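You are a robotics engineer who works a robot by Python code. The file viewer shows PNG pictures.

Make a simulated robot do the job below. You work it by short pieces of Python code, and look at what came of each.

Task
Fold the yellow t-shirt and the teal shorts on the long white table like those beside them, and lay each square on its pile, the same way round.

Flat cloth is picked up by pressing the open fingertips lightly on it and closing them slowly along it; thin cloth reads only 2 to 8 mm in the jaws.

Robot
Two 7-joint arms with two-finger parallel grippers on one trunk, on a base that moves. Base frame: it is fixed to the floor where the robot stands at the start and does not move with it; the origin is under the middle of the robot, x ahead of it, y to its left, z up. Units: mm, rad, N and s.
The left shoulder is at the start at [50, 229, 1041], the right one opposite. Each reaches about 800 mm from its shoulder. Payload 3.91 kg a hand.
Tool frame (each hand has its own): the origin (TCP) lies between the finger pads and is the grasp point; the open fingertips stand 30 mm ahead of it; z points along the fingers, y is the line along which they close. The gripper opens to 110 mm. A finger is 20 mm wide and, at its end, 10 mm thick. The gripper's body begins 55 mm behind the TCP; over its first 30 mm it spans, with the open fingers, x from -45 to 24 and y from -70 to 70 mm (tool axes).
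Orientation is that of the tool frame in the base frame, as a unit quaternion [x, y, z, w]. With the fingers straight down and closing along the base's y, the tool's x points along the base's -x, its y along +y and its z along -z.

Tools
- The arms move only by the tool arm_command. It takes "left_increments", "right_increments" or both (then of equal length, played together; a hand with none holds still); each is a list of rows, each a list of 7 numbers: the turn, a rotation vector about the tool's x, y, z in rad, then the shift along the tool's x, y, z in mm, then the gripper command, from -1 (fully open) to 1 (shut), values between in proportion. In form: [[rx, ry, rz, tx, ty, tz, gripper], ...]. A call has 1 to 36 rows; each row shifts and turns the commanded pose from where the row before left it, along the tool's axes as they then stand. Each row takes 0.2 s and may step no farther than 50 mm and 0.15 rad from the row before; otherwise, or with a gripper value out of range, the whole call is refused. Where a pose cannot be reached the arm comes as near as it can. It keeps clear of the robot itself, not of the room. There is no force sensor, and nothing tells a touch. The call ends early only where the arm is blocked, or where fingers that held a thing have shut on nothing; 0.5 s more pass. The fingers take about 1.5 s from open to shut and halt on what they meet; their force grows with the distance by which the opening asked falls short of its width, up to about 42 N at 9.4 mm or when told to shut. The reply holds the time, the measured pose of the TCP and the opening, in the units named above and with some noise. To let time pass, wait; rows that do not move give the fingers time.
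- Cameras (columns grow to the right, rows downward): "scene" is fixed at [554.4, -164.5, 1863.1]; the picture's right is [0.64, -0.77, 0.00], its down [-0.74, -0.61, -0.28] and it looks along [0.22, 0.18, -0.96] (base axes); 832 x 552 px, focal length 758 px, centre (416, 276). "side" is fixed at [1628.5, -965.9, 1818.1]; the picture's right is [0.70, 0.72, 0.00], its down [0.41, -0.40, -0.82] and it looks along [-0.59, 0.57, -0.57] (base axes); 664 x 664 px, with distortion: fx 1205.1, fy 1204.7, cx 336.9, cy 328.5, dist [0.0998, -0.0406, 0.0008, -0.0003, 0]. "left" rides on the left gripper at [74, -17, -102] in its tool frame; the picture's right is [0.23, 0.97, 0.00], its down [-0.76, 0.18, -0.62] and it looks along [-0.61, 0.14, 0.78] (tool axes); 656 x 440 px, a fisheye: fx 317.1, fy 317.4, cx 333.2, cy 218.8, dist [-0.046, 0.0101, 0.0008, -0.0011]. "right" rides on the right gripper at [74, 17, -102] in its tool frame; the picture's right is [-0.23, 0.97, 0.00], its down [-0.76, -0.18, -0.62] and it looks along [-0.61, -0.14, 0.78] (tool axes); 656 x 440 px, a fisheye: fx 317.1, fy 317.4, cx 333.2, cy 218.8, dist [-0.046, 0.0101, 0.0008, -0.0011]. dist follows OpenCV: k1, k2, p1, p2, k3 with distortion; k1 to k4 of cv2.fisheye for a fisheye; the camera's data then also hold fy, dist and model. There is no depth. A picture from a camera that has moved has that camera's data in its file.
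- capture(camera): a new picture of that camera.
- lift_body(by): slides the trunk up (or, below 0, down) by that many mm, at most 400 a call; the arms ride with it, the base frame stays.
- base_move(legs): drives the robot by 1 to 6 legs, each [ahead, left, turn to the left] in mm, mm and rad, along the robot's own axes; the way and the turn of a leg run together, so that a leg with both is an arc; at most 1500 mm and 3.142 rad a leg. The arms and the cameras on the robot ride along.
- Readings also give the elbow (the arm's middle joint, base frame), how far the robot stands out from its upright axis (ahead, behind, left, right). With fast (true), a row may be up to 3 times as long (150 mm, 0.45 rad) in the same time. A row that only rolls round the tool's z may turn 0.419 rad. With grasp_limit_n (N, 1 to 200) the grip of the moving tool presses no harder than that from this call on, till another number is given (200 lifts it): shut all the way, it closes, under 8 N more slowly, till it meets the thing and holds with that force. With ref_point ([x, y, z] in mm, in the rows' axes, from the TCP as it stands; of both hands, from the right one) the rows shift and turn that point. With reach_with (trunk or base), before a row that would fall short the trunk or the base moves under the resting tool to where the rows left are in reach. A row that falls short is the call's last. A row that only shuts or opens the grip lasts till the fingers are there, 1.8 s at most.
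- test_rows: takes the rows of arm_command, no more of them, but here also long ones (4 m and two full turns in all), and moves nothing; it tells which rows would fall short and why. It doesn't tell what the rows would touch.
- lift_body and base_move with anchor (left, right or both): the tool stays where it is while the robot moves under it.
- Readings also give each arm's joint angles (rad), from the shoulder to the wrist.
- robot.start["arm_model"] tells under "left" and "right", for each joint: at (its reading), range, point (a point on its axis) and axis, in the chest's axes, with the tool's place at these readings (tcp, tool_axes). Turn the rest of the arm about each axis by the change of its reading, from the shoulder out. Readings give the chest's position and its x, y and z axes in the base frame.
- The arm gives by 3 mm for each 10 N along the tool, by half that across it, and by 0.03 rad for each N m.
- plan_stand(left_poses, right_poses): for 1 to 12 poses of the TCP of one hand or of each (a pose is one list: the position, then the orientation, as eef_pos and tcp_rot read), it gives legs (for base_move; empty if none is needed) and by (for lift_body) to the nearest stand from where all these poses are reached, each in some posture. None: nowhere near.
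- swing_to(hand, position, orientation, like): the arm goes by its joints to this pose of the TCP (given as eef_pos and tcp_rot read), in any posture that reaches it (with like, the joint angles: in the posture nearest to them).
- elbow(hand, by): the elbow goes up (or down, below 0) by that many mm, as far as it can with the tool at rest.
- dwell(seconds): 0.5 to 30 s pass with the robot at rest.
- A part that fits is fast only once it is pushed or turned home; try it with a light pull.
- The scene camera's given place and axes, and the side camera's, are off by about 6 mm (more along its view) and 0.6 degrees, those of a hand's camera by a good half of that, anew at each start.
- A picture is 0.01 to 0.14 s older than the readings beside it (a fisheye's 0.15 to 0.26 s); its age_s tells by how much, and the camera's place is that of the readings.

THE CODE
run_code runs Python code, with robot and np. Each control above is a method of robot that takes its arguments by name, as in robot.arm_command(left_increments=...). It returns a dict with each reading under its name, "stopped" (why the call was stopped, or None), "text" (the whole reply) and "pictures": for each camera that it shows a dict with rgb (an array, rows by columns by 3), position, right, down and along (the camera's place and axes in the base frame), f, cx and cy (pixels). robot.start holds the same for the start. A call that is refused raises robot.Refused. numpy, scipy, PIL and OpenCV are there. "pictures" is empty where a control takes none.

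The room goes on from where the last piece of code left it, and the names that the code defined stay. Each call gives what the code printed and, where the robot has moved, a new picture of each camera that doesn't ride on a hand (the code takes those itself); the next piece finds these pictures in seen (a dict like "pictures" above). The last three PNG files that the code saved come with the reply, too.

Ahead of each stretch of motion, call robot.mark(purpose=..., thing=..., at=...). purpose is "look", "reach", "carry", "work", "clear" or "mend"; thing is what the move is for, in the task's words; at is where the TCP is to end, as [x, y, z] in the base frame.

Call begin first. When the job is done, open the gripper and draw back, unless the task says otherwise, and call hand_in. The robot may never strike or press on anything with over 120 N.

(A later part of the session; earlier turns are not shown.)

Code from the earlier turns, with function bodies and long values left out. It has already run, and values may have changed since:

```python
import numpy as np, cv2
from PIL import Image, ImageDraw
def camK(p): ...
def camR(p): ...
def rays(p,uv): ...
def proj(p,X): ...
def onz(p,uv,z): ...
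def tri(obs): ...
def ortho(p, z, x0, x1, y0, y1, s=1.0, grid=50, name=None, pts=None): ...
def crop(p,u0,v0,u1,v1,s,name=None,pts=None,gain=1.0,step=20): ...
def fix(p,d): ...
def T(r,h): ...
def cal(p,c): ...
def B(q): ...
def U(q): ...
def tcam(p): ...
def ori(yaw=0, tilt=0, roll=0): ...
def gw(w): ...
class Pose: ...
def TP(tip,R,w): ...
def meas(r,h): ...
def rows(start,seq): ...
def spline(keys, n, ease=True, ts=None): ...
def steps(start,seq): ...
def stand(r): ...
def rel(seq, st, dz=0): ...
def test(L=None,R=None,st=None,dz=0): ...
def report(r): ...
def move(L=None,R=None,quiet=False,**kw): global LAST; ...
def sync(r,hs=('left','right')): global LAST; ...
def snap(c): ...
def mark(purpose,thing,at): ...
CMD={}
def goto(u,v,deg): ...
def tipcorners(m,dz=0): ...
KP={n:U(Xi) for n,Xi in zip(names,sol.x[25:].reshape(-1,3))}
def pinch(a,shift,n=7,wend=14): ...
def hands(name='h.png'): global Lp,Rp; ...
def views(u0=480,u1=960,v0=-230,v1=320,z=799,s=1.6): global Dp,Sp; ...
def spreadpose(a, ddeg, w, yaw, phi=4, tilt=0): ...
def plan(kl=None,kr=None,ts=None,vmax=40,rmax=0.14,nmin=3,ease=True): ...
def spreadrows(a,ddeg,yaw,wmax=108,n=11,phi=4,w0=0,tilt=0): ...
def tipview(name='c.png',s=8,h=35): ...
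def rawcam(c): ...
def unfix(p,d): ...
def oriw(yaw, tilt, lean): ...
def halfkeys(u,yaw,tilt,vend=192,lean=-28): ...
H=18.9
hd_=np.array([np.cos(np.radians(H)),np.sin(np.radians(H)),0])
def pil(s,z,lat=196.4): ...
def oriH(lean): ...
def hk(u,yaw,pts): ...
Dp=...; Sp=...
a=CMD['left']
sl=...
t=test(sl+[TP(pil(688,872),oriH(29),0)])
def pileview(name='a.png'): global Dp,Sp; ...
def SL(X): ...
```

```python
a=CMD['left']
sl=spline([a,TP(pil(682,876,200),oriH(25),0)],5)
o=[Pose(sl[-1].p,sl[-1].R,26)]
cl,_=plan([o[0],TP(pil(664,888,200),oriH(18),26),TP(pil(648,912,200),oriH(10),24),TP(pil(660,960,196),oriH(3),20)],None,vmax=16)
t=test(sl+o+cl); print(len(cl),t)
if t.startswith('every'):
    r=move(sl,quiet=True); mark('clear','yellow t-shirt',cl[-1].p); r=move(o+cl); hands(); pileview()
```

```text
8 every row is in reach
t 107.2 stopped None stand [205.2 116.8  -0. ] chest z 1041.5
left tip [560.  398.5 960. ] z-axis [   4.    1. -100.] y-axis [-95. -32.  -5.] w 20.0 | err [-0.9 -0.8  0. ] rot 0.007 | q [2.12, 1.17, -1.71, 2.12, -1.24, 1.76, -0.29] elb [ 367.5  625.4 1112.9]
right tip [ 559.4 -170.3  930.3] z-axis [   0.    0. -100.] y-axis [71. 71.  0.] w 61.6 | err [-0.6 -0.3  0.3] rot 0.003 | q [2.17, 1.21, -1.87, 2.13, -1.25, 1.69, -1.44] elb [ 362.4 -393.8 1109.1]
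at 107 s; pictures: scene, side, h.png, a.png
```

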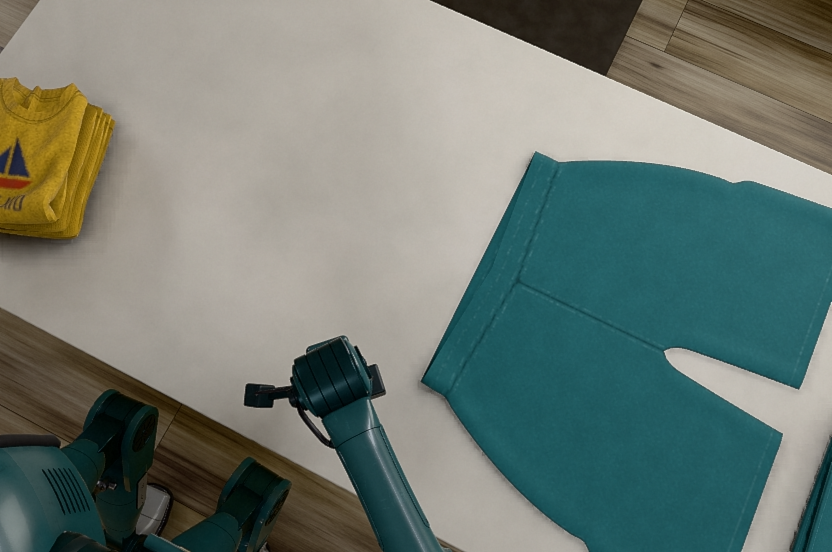

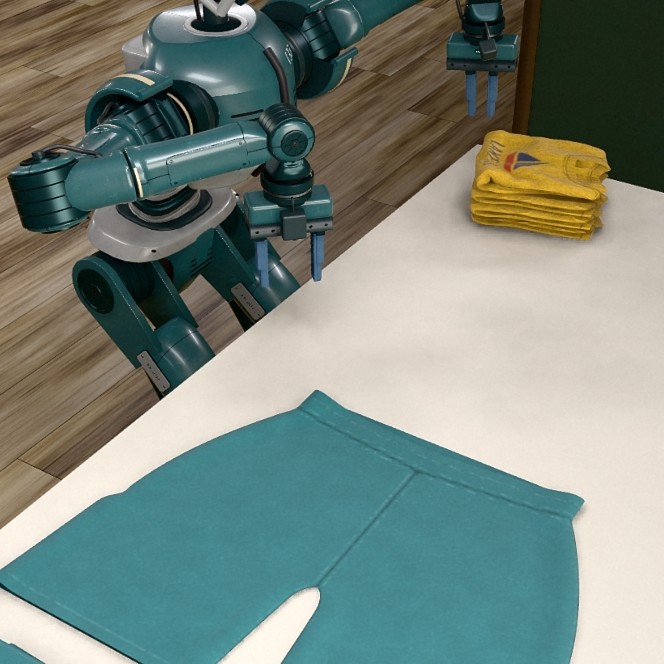

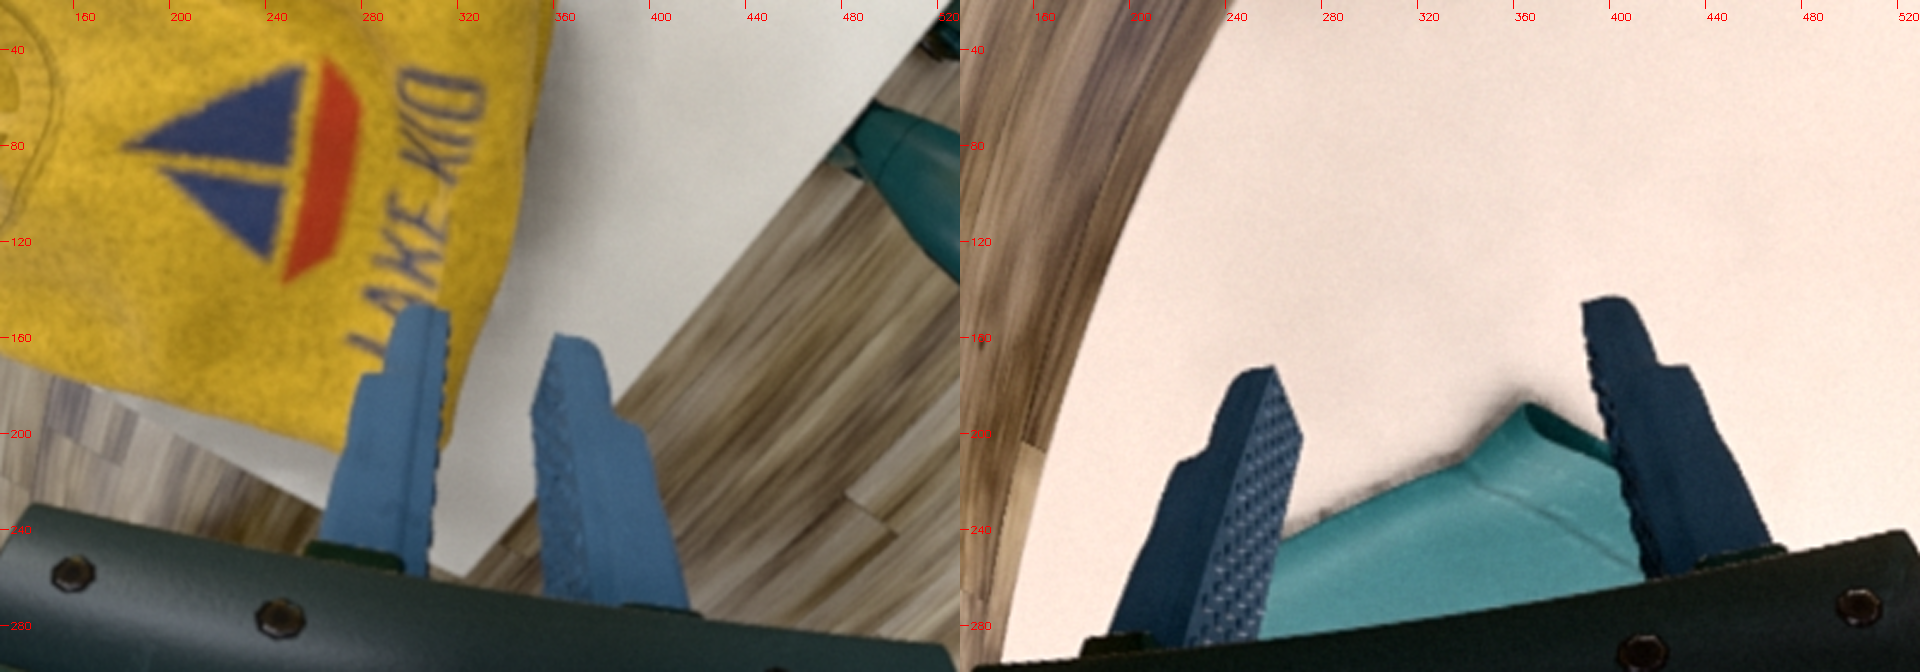

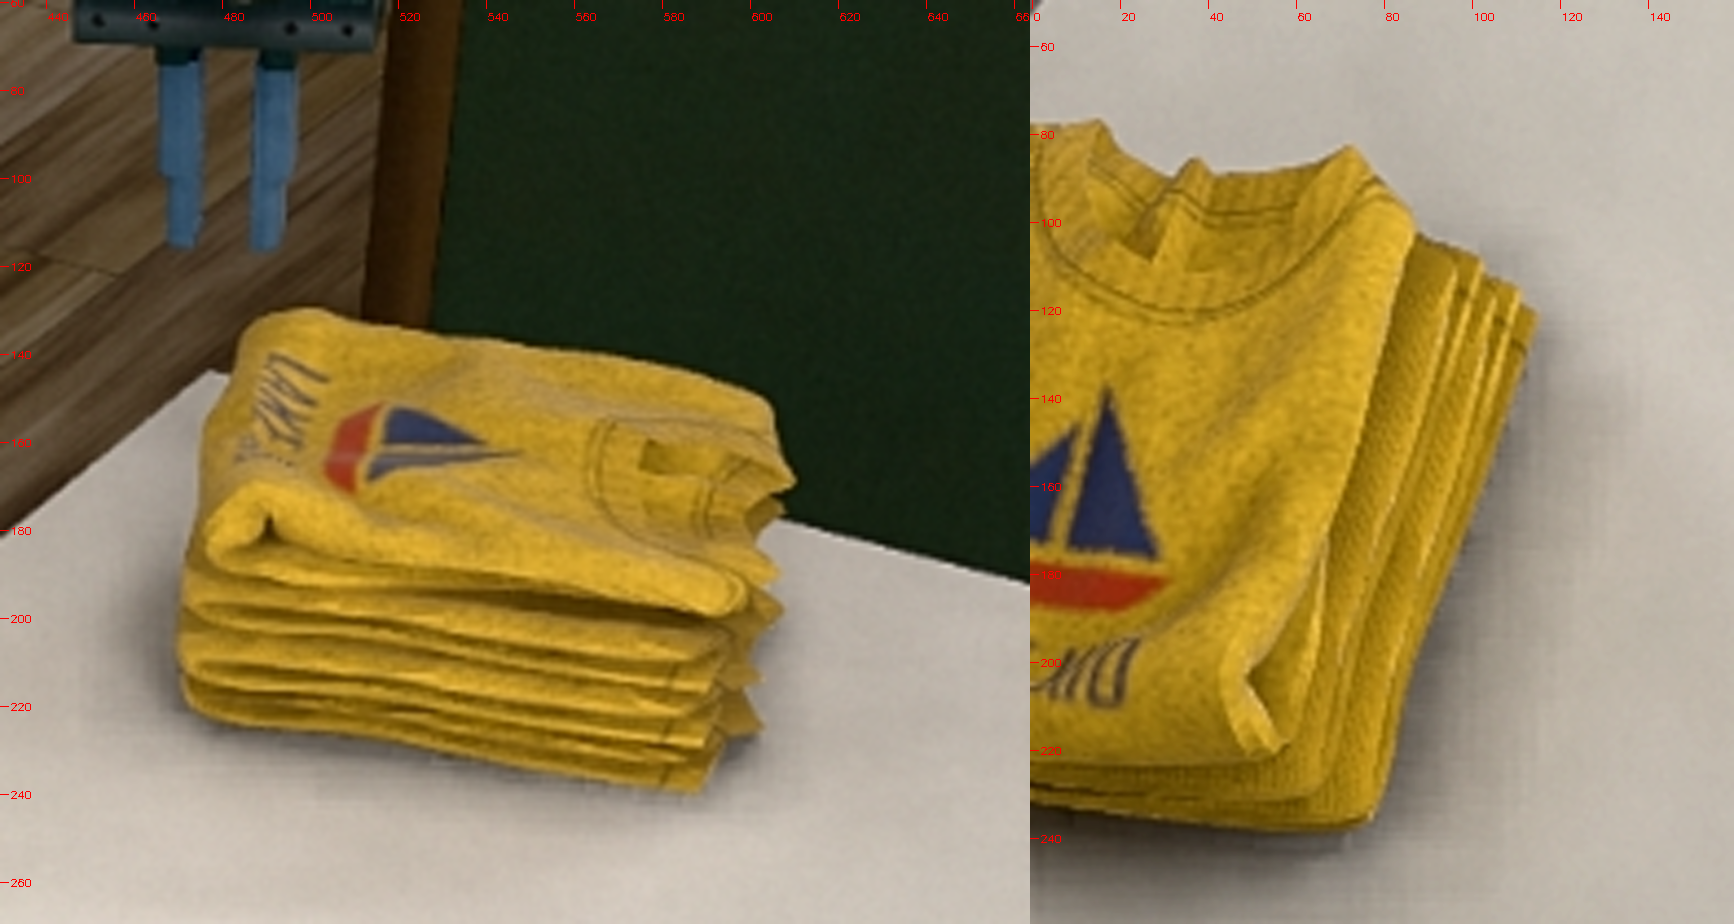

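```python
for nm,s_,d_ in [('tipL',(15,76.5),(610,168.5)),('tipR',(72,82.5),(607,189.5)),('sail',(17,137),(548,162.5)),('neck',(31,123),(562,167)),('shR',(87,100),(595,196)),('foldR',(57,219),(476,183)),('lump',(48,204),(489,173)),('pleat',(37,85.5),(598.5,164))]:
    X,e=tri([(Sp,s_),(Dp,d_)]); print(nm,SL(X),e)
out=np.array([pil(s,0,l) for s,l in [(664,108),(664,285),(864,108),(864,285),(883,146),(883,247)]])
Image.fromarray(np.hstack([ortho(p,875,500,820,280,600,2,50,pts=out) for p in (Sp,Dp,Lp)])).save('b.png')
crop(Dp,460,115,630,250,9,'c.png');
```

```text
tipL [885.3 229.5 866.7] [np.float64(0.6), np.float64(0.6)]
tipR [884.4 140.8 872.2] [np.float64(0.4), np.float64(0.4)]
sail [782.4 186.8 887. ] [np.float64(0.3), np.float64(0.3)]
neck [806.3 172.9 888. ] [np.float64(0.2), np.float64(0.2)]
shR [864.3 115.3 869.2] [np.float64(2.7), np.float64(2.7)]
foldR [673.1 103.9 877.4] [np.float64(0.4), np.float64(0.4)]
lump [690.4 115.3 891.3] [np.float64(1.4), np.float64(1.4)]
pleat [863.  176.  897.2] [np.float64(2.2), np.float64(2.2)]
at 107 s; pictures: b.png, c.png
```

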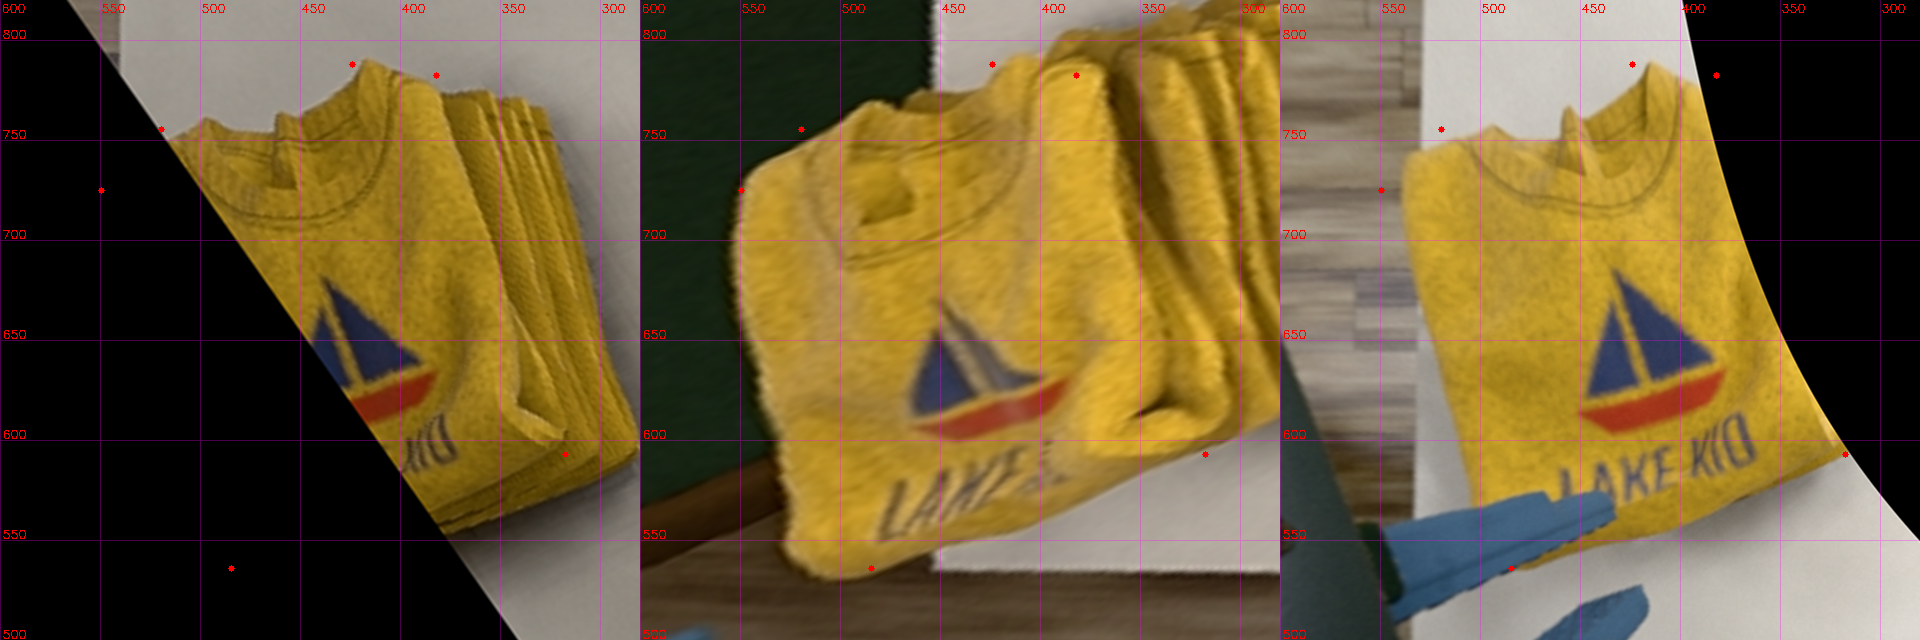

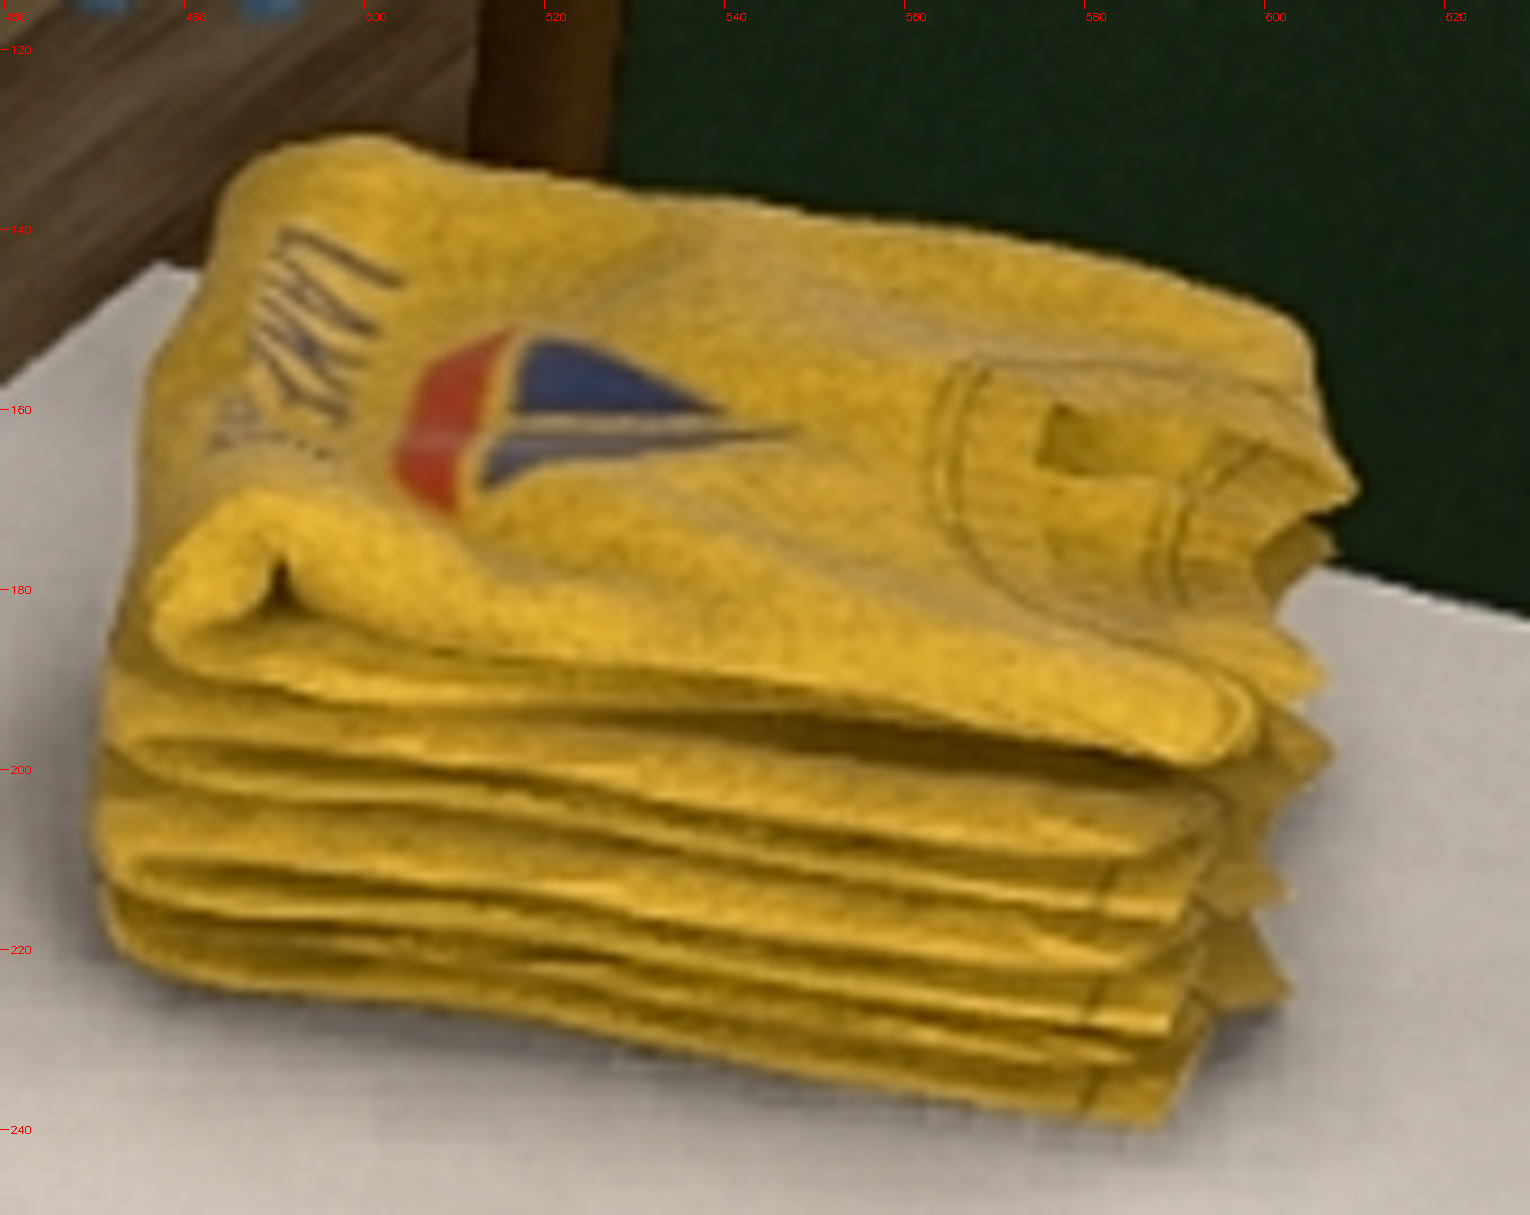

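```python
a=CMD['left']
g=TP(pil(832,868,186),ori(H),62)
sl,_=plan([a,TP(pil(770,955,190),ori(H+40),45),TP(pil(832,915,186),ori(H),62)],None,ts=[0,1,1.9],rmax=0.149)
dl=spline([sl[-1],g],5)
t=test(sl+dl); print(len(sl),t)
if t.startswith('every'):
    mark('work','yellow t-shirt',g.p); r=move(sl+dl); hands(); pileview()
```

```text
15 every row is in reach
t 111.8 stopped None stand [205.2 116.8  -0. ] chest z 1041.4
left tip [726.7 444.9 869.5] z-axis [   0.   -0. -100.] y-axis [-32.  95.  -0.] w 61.6 | err [-0.2 -0.6  1.5] rot 0.002 | q [1.78, 0.88, -1.73, 1.42, -1.44, 1.59, -2.3] elb [ 455.6  575.6 1081. ]
right tip [ 559.2 -170.5  930.2] z-axis [   0.    0. -100.] y-axis [71. 71.  0.] w 61.6 | err [-0.8 -0.5  0.2] rot 0.003 | q [2.17, 1.21, -1.87, 2.13, -1.25, 1.69, -1.44] elb [ 362.4 -393.8 1109.1]
at 112 s; pictures: scene, side, h.png, a.png
```

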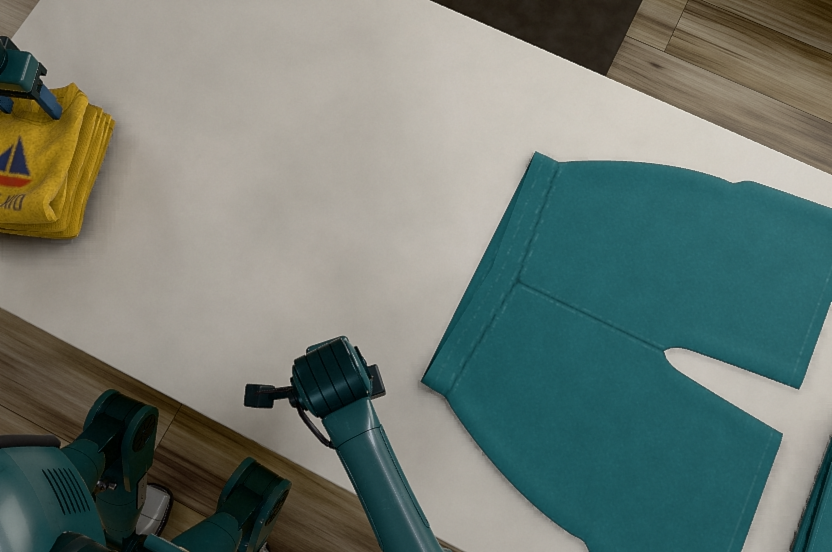

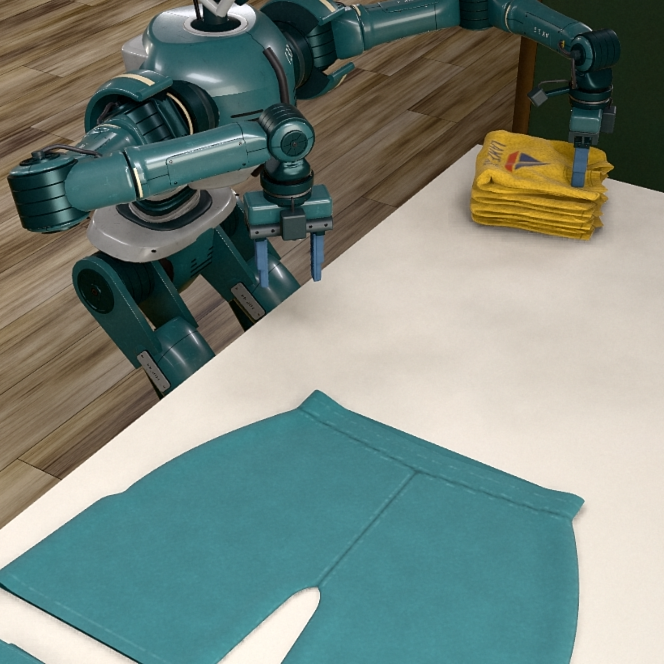

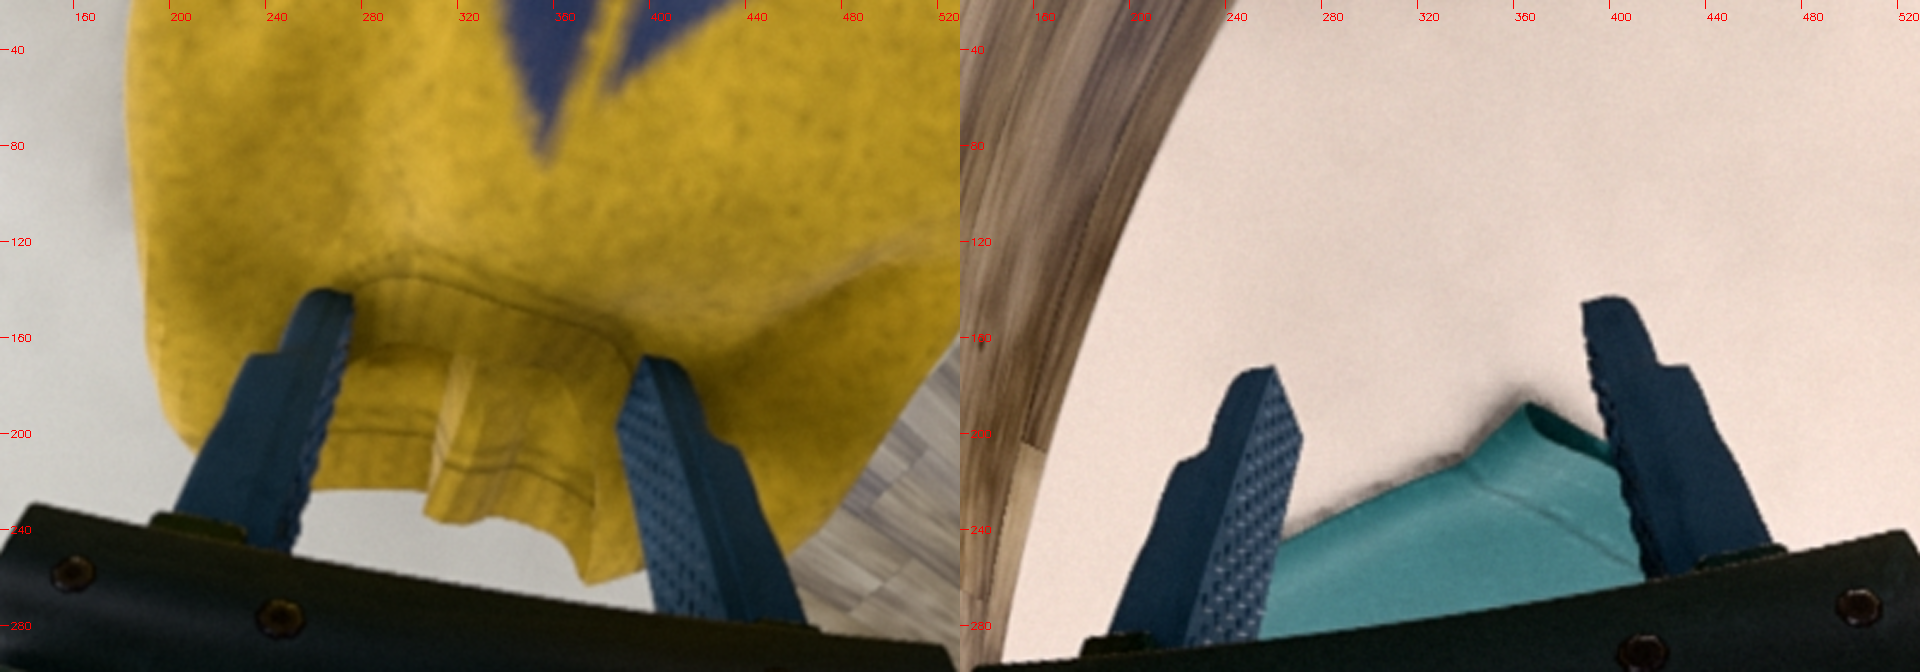

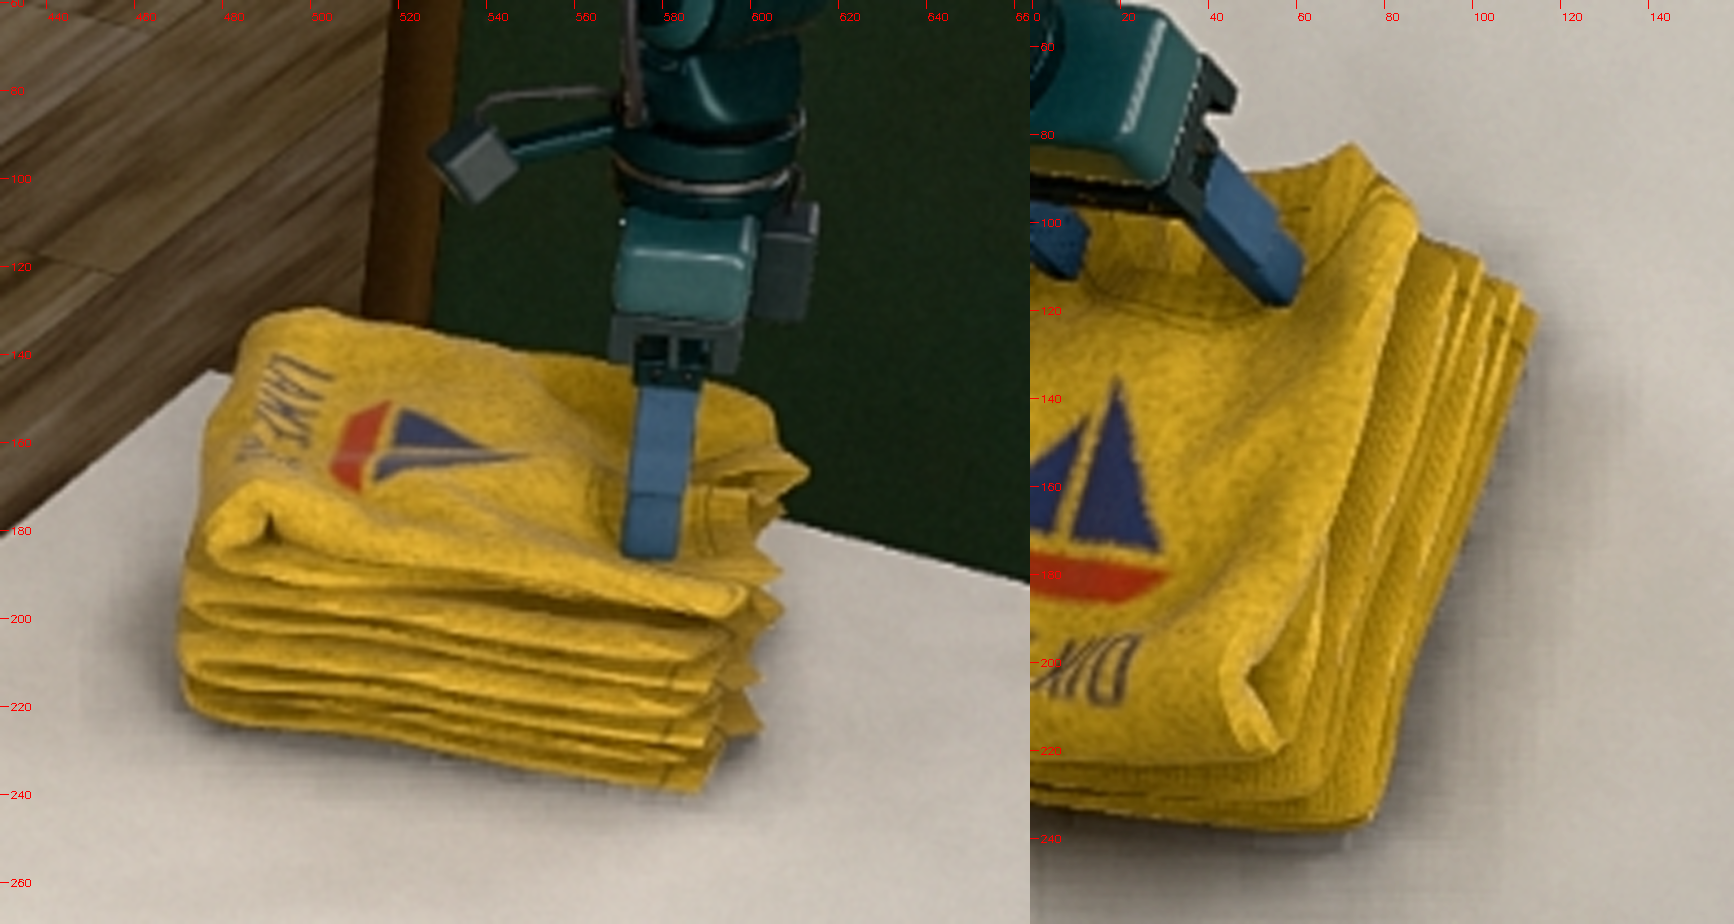

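```python
sl=[TP(pil(832,868-2.5*min(1,i/3),186+6*i/8),ori(H),62+36*i/8) for i in range(1,9)]
sl.append(sl[-1])
r=move(sl); hands(); pileview()
```

```text
t 113.8 stopped None stand [205.2 116.8  -0. ] chest z 1041.5
left tip [725.  448.6 868.5] z-axis [   1.   -0. -100.] y-axis [-32.  95.  -1.] w 97.8 | err [ 0.1 -2.6  3. ] rot 0.007 | q [1.77, 0.9, -1.73, 1.43, -1.45, 1.58, -2.3] elb [ 452.3  579.5 1079.9]
right tip [ 559.1 -170.8  930.2] z-axis [   0.    0. -100.] y-axis [71. 71.  0.] w 61.6 | err [-0.9 -0.8  0.2] rot 0.003 | q [2.17, 1.21, -1.87, 2.13, -1.25, 1.69, -1.44] elb [ 362.4 -393.8 1109.1]
at 114 s; pictures: scene, side, h.png, a.png
```

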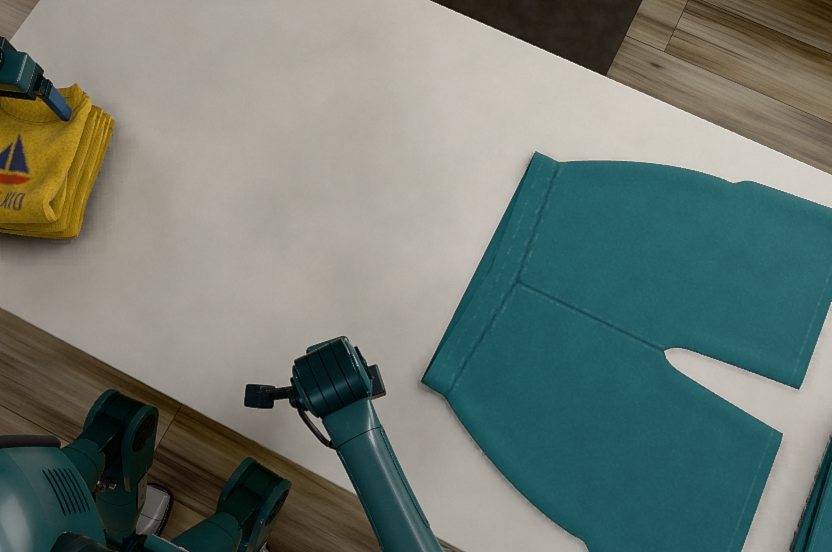

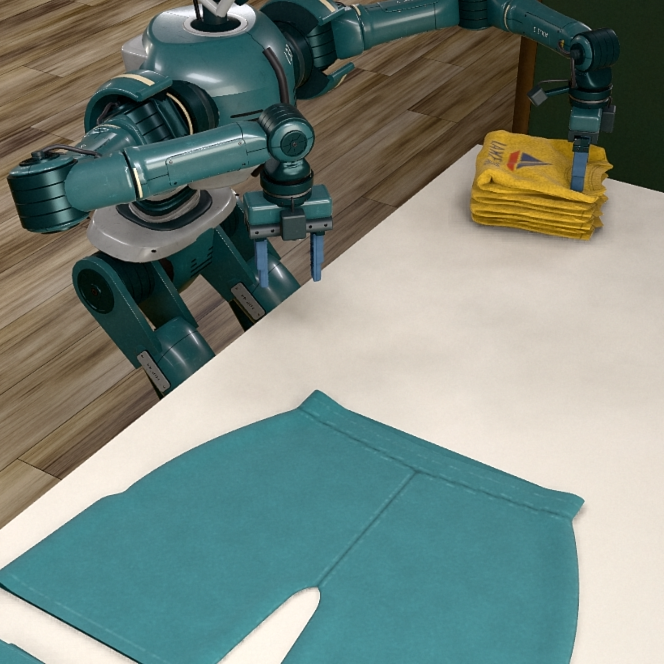

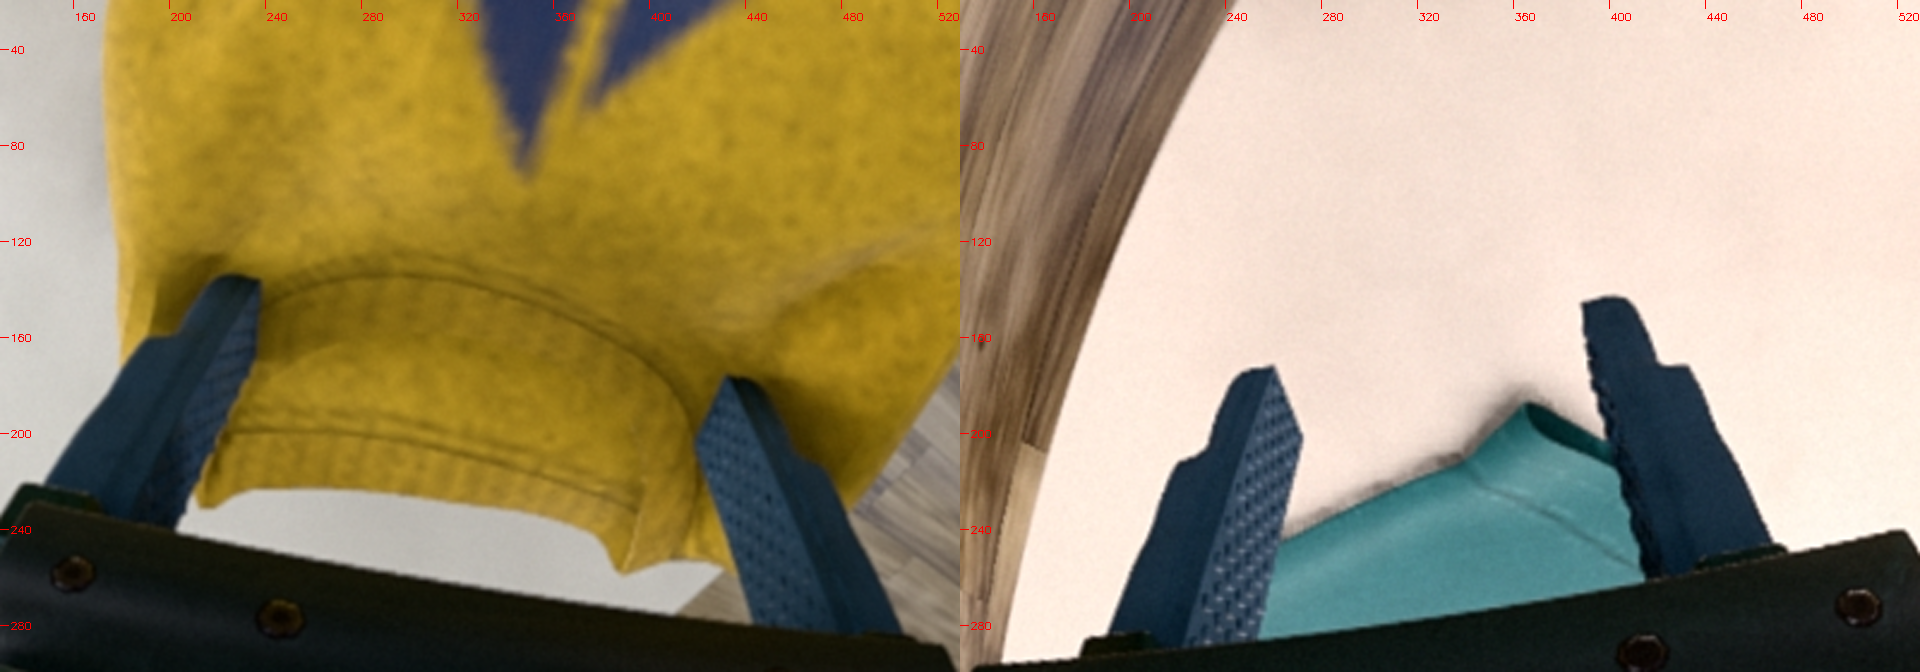

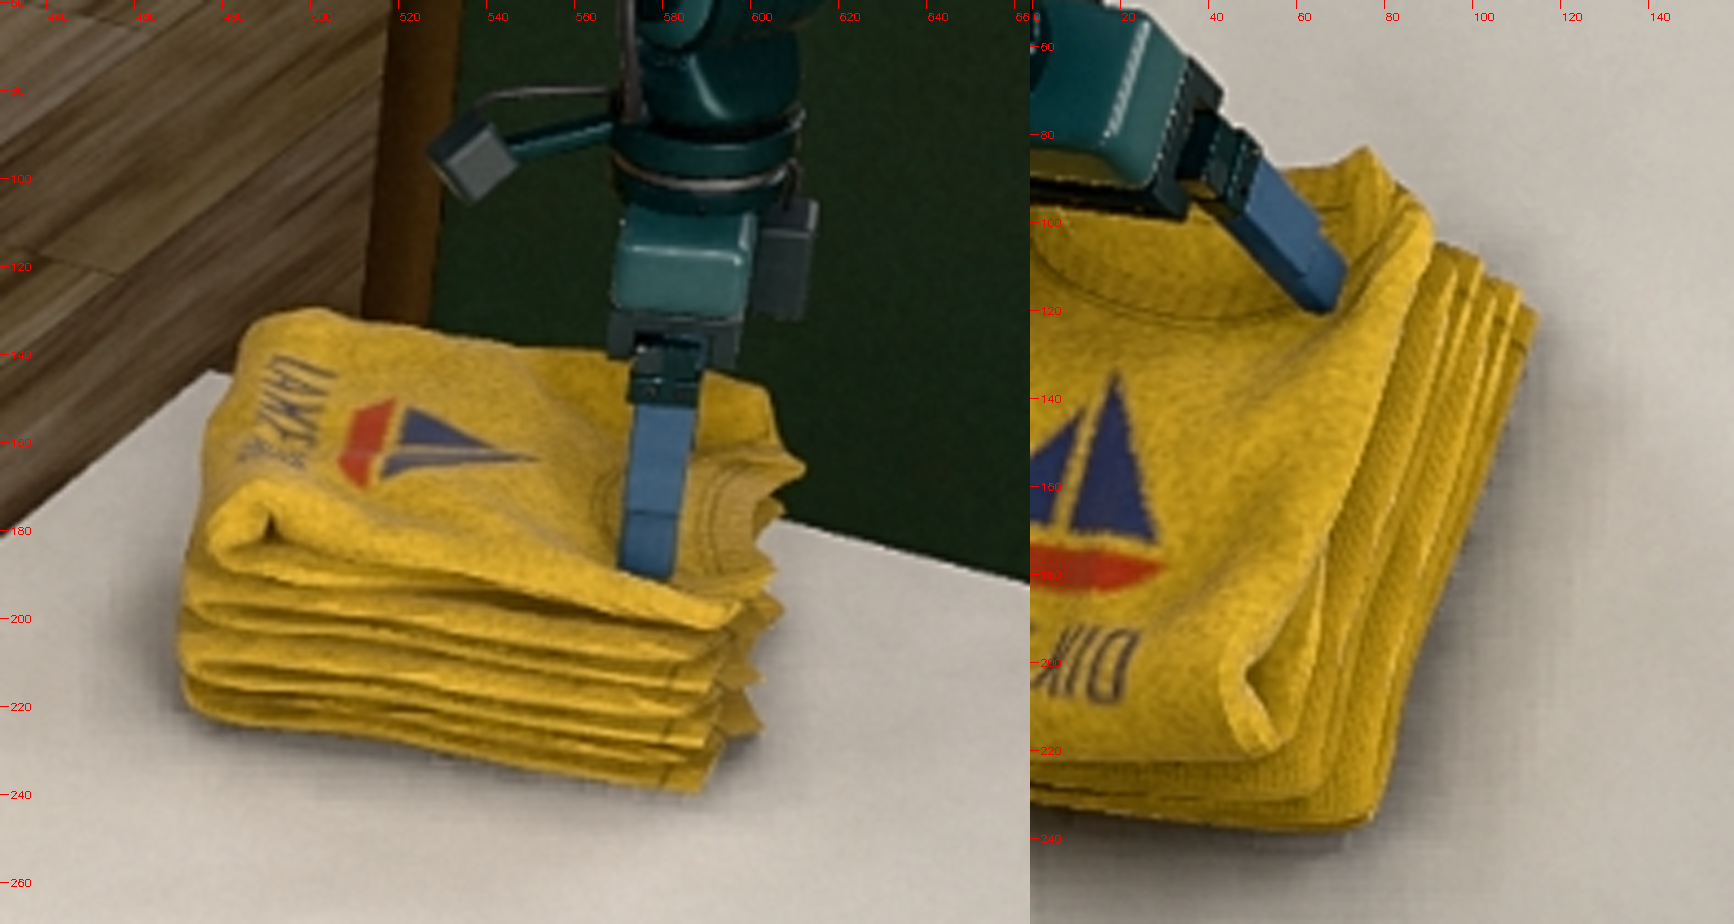

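```python
a=CMD['left']
sl,_=plan([a,TP(a.tip+[0,0,50],a.R,98),TP([690,330,945],ori(50),75),TP([640,230,940],ori(90),40)],None,ts=[0,1,3,5],rmax=0.149)
t=test(sl); print(len(sl),t)
if t.startswith('every'):
    mark('clear','yellow t-shirt',sl[-1].p); r=move(sl); hands(); pileview()
    q=dict(Dp); q['rgb']=(255*(Dp['rgb']/255.)**0.6).astype(np.uint8); crop(q,460,115,630,250,9,'c.png')
```

```text
15 every row is in reach
t 117.3 stopped None stand [205.2 116.8  -0. ] chest z 1040.8
left tip [639.3 229.7 939.9] z-axis [  -0.   -0. -100.] y-axis [-100.   -0.    0.] w 39.8 | err [-0.7 -0.3 -0.1] rot 0.006 | q [1.98, 0.56, -1.71, 1.74, -1.22, 1.59, -0.42] elb [ 499.9  497.3 1146.8]
right tip [ 559.5 -170.2  930.3] z-axis [   0.   -0. -100.] y-axis [71. 71.  0.] w 61.6 | err [-0.5 -0.2  0.3] rot 0.002 | q [2.17, 1.21, -1.87, 2.13, -1.25, 1.69, -1.44] elb [ 362.2 -393.7 1107.9]
at 117 s; pictures: scene, side, h.png, a.png, c.png
```

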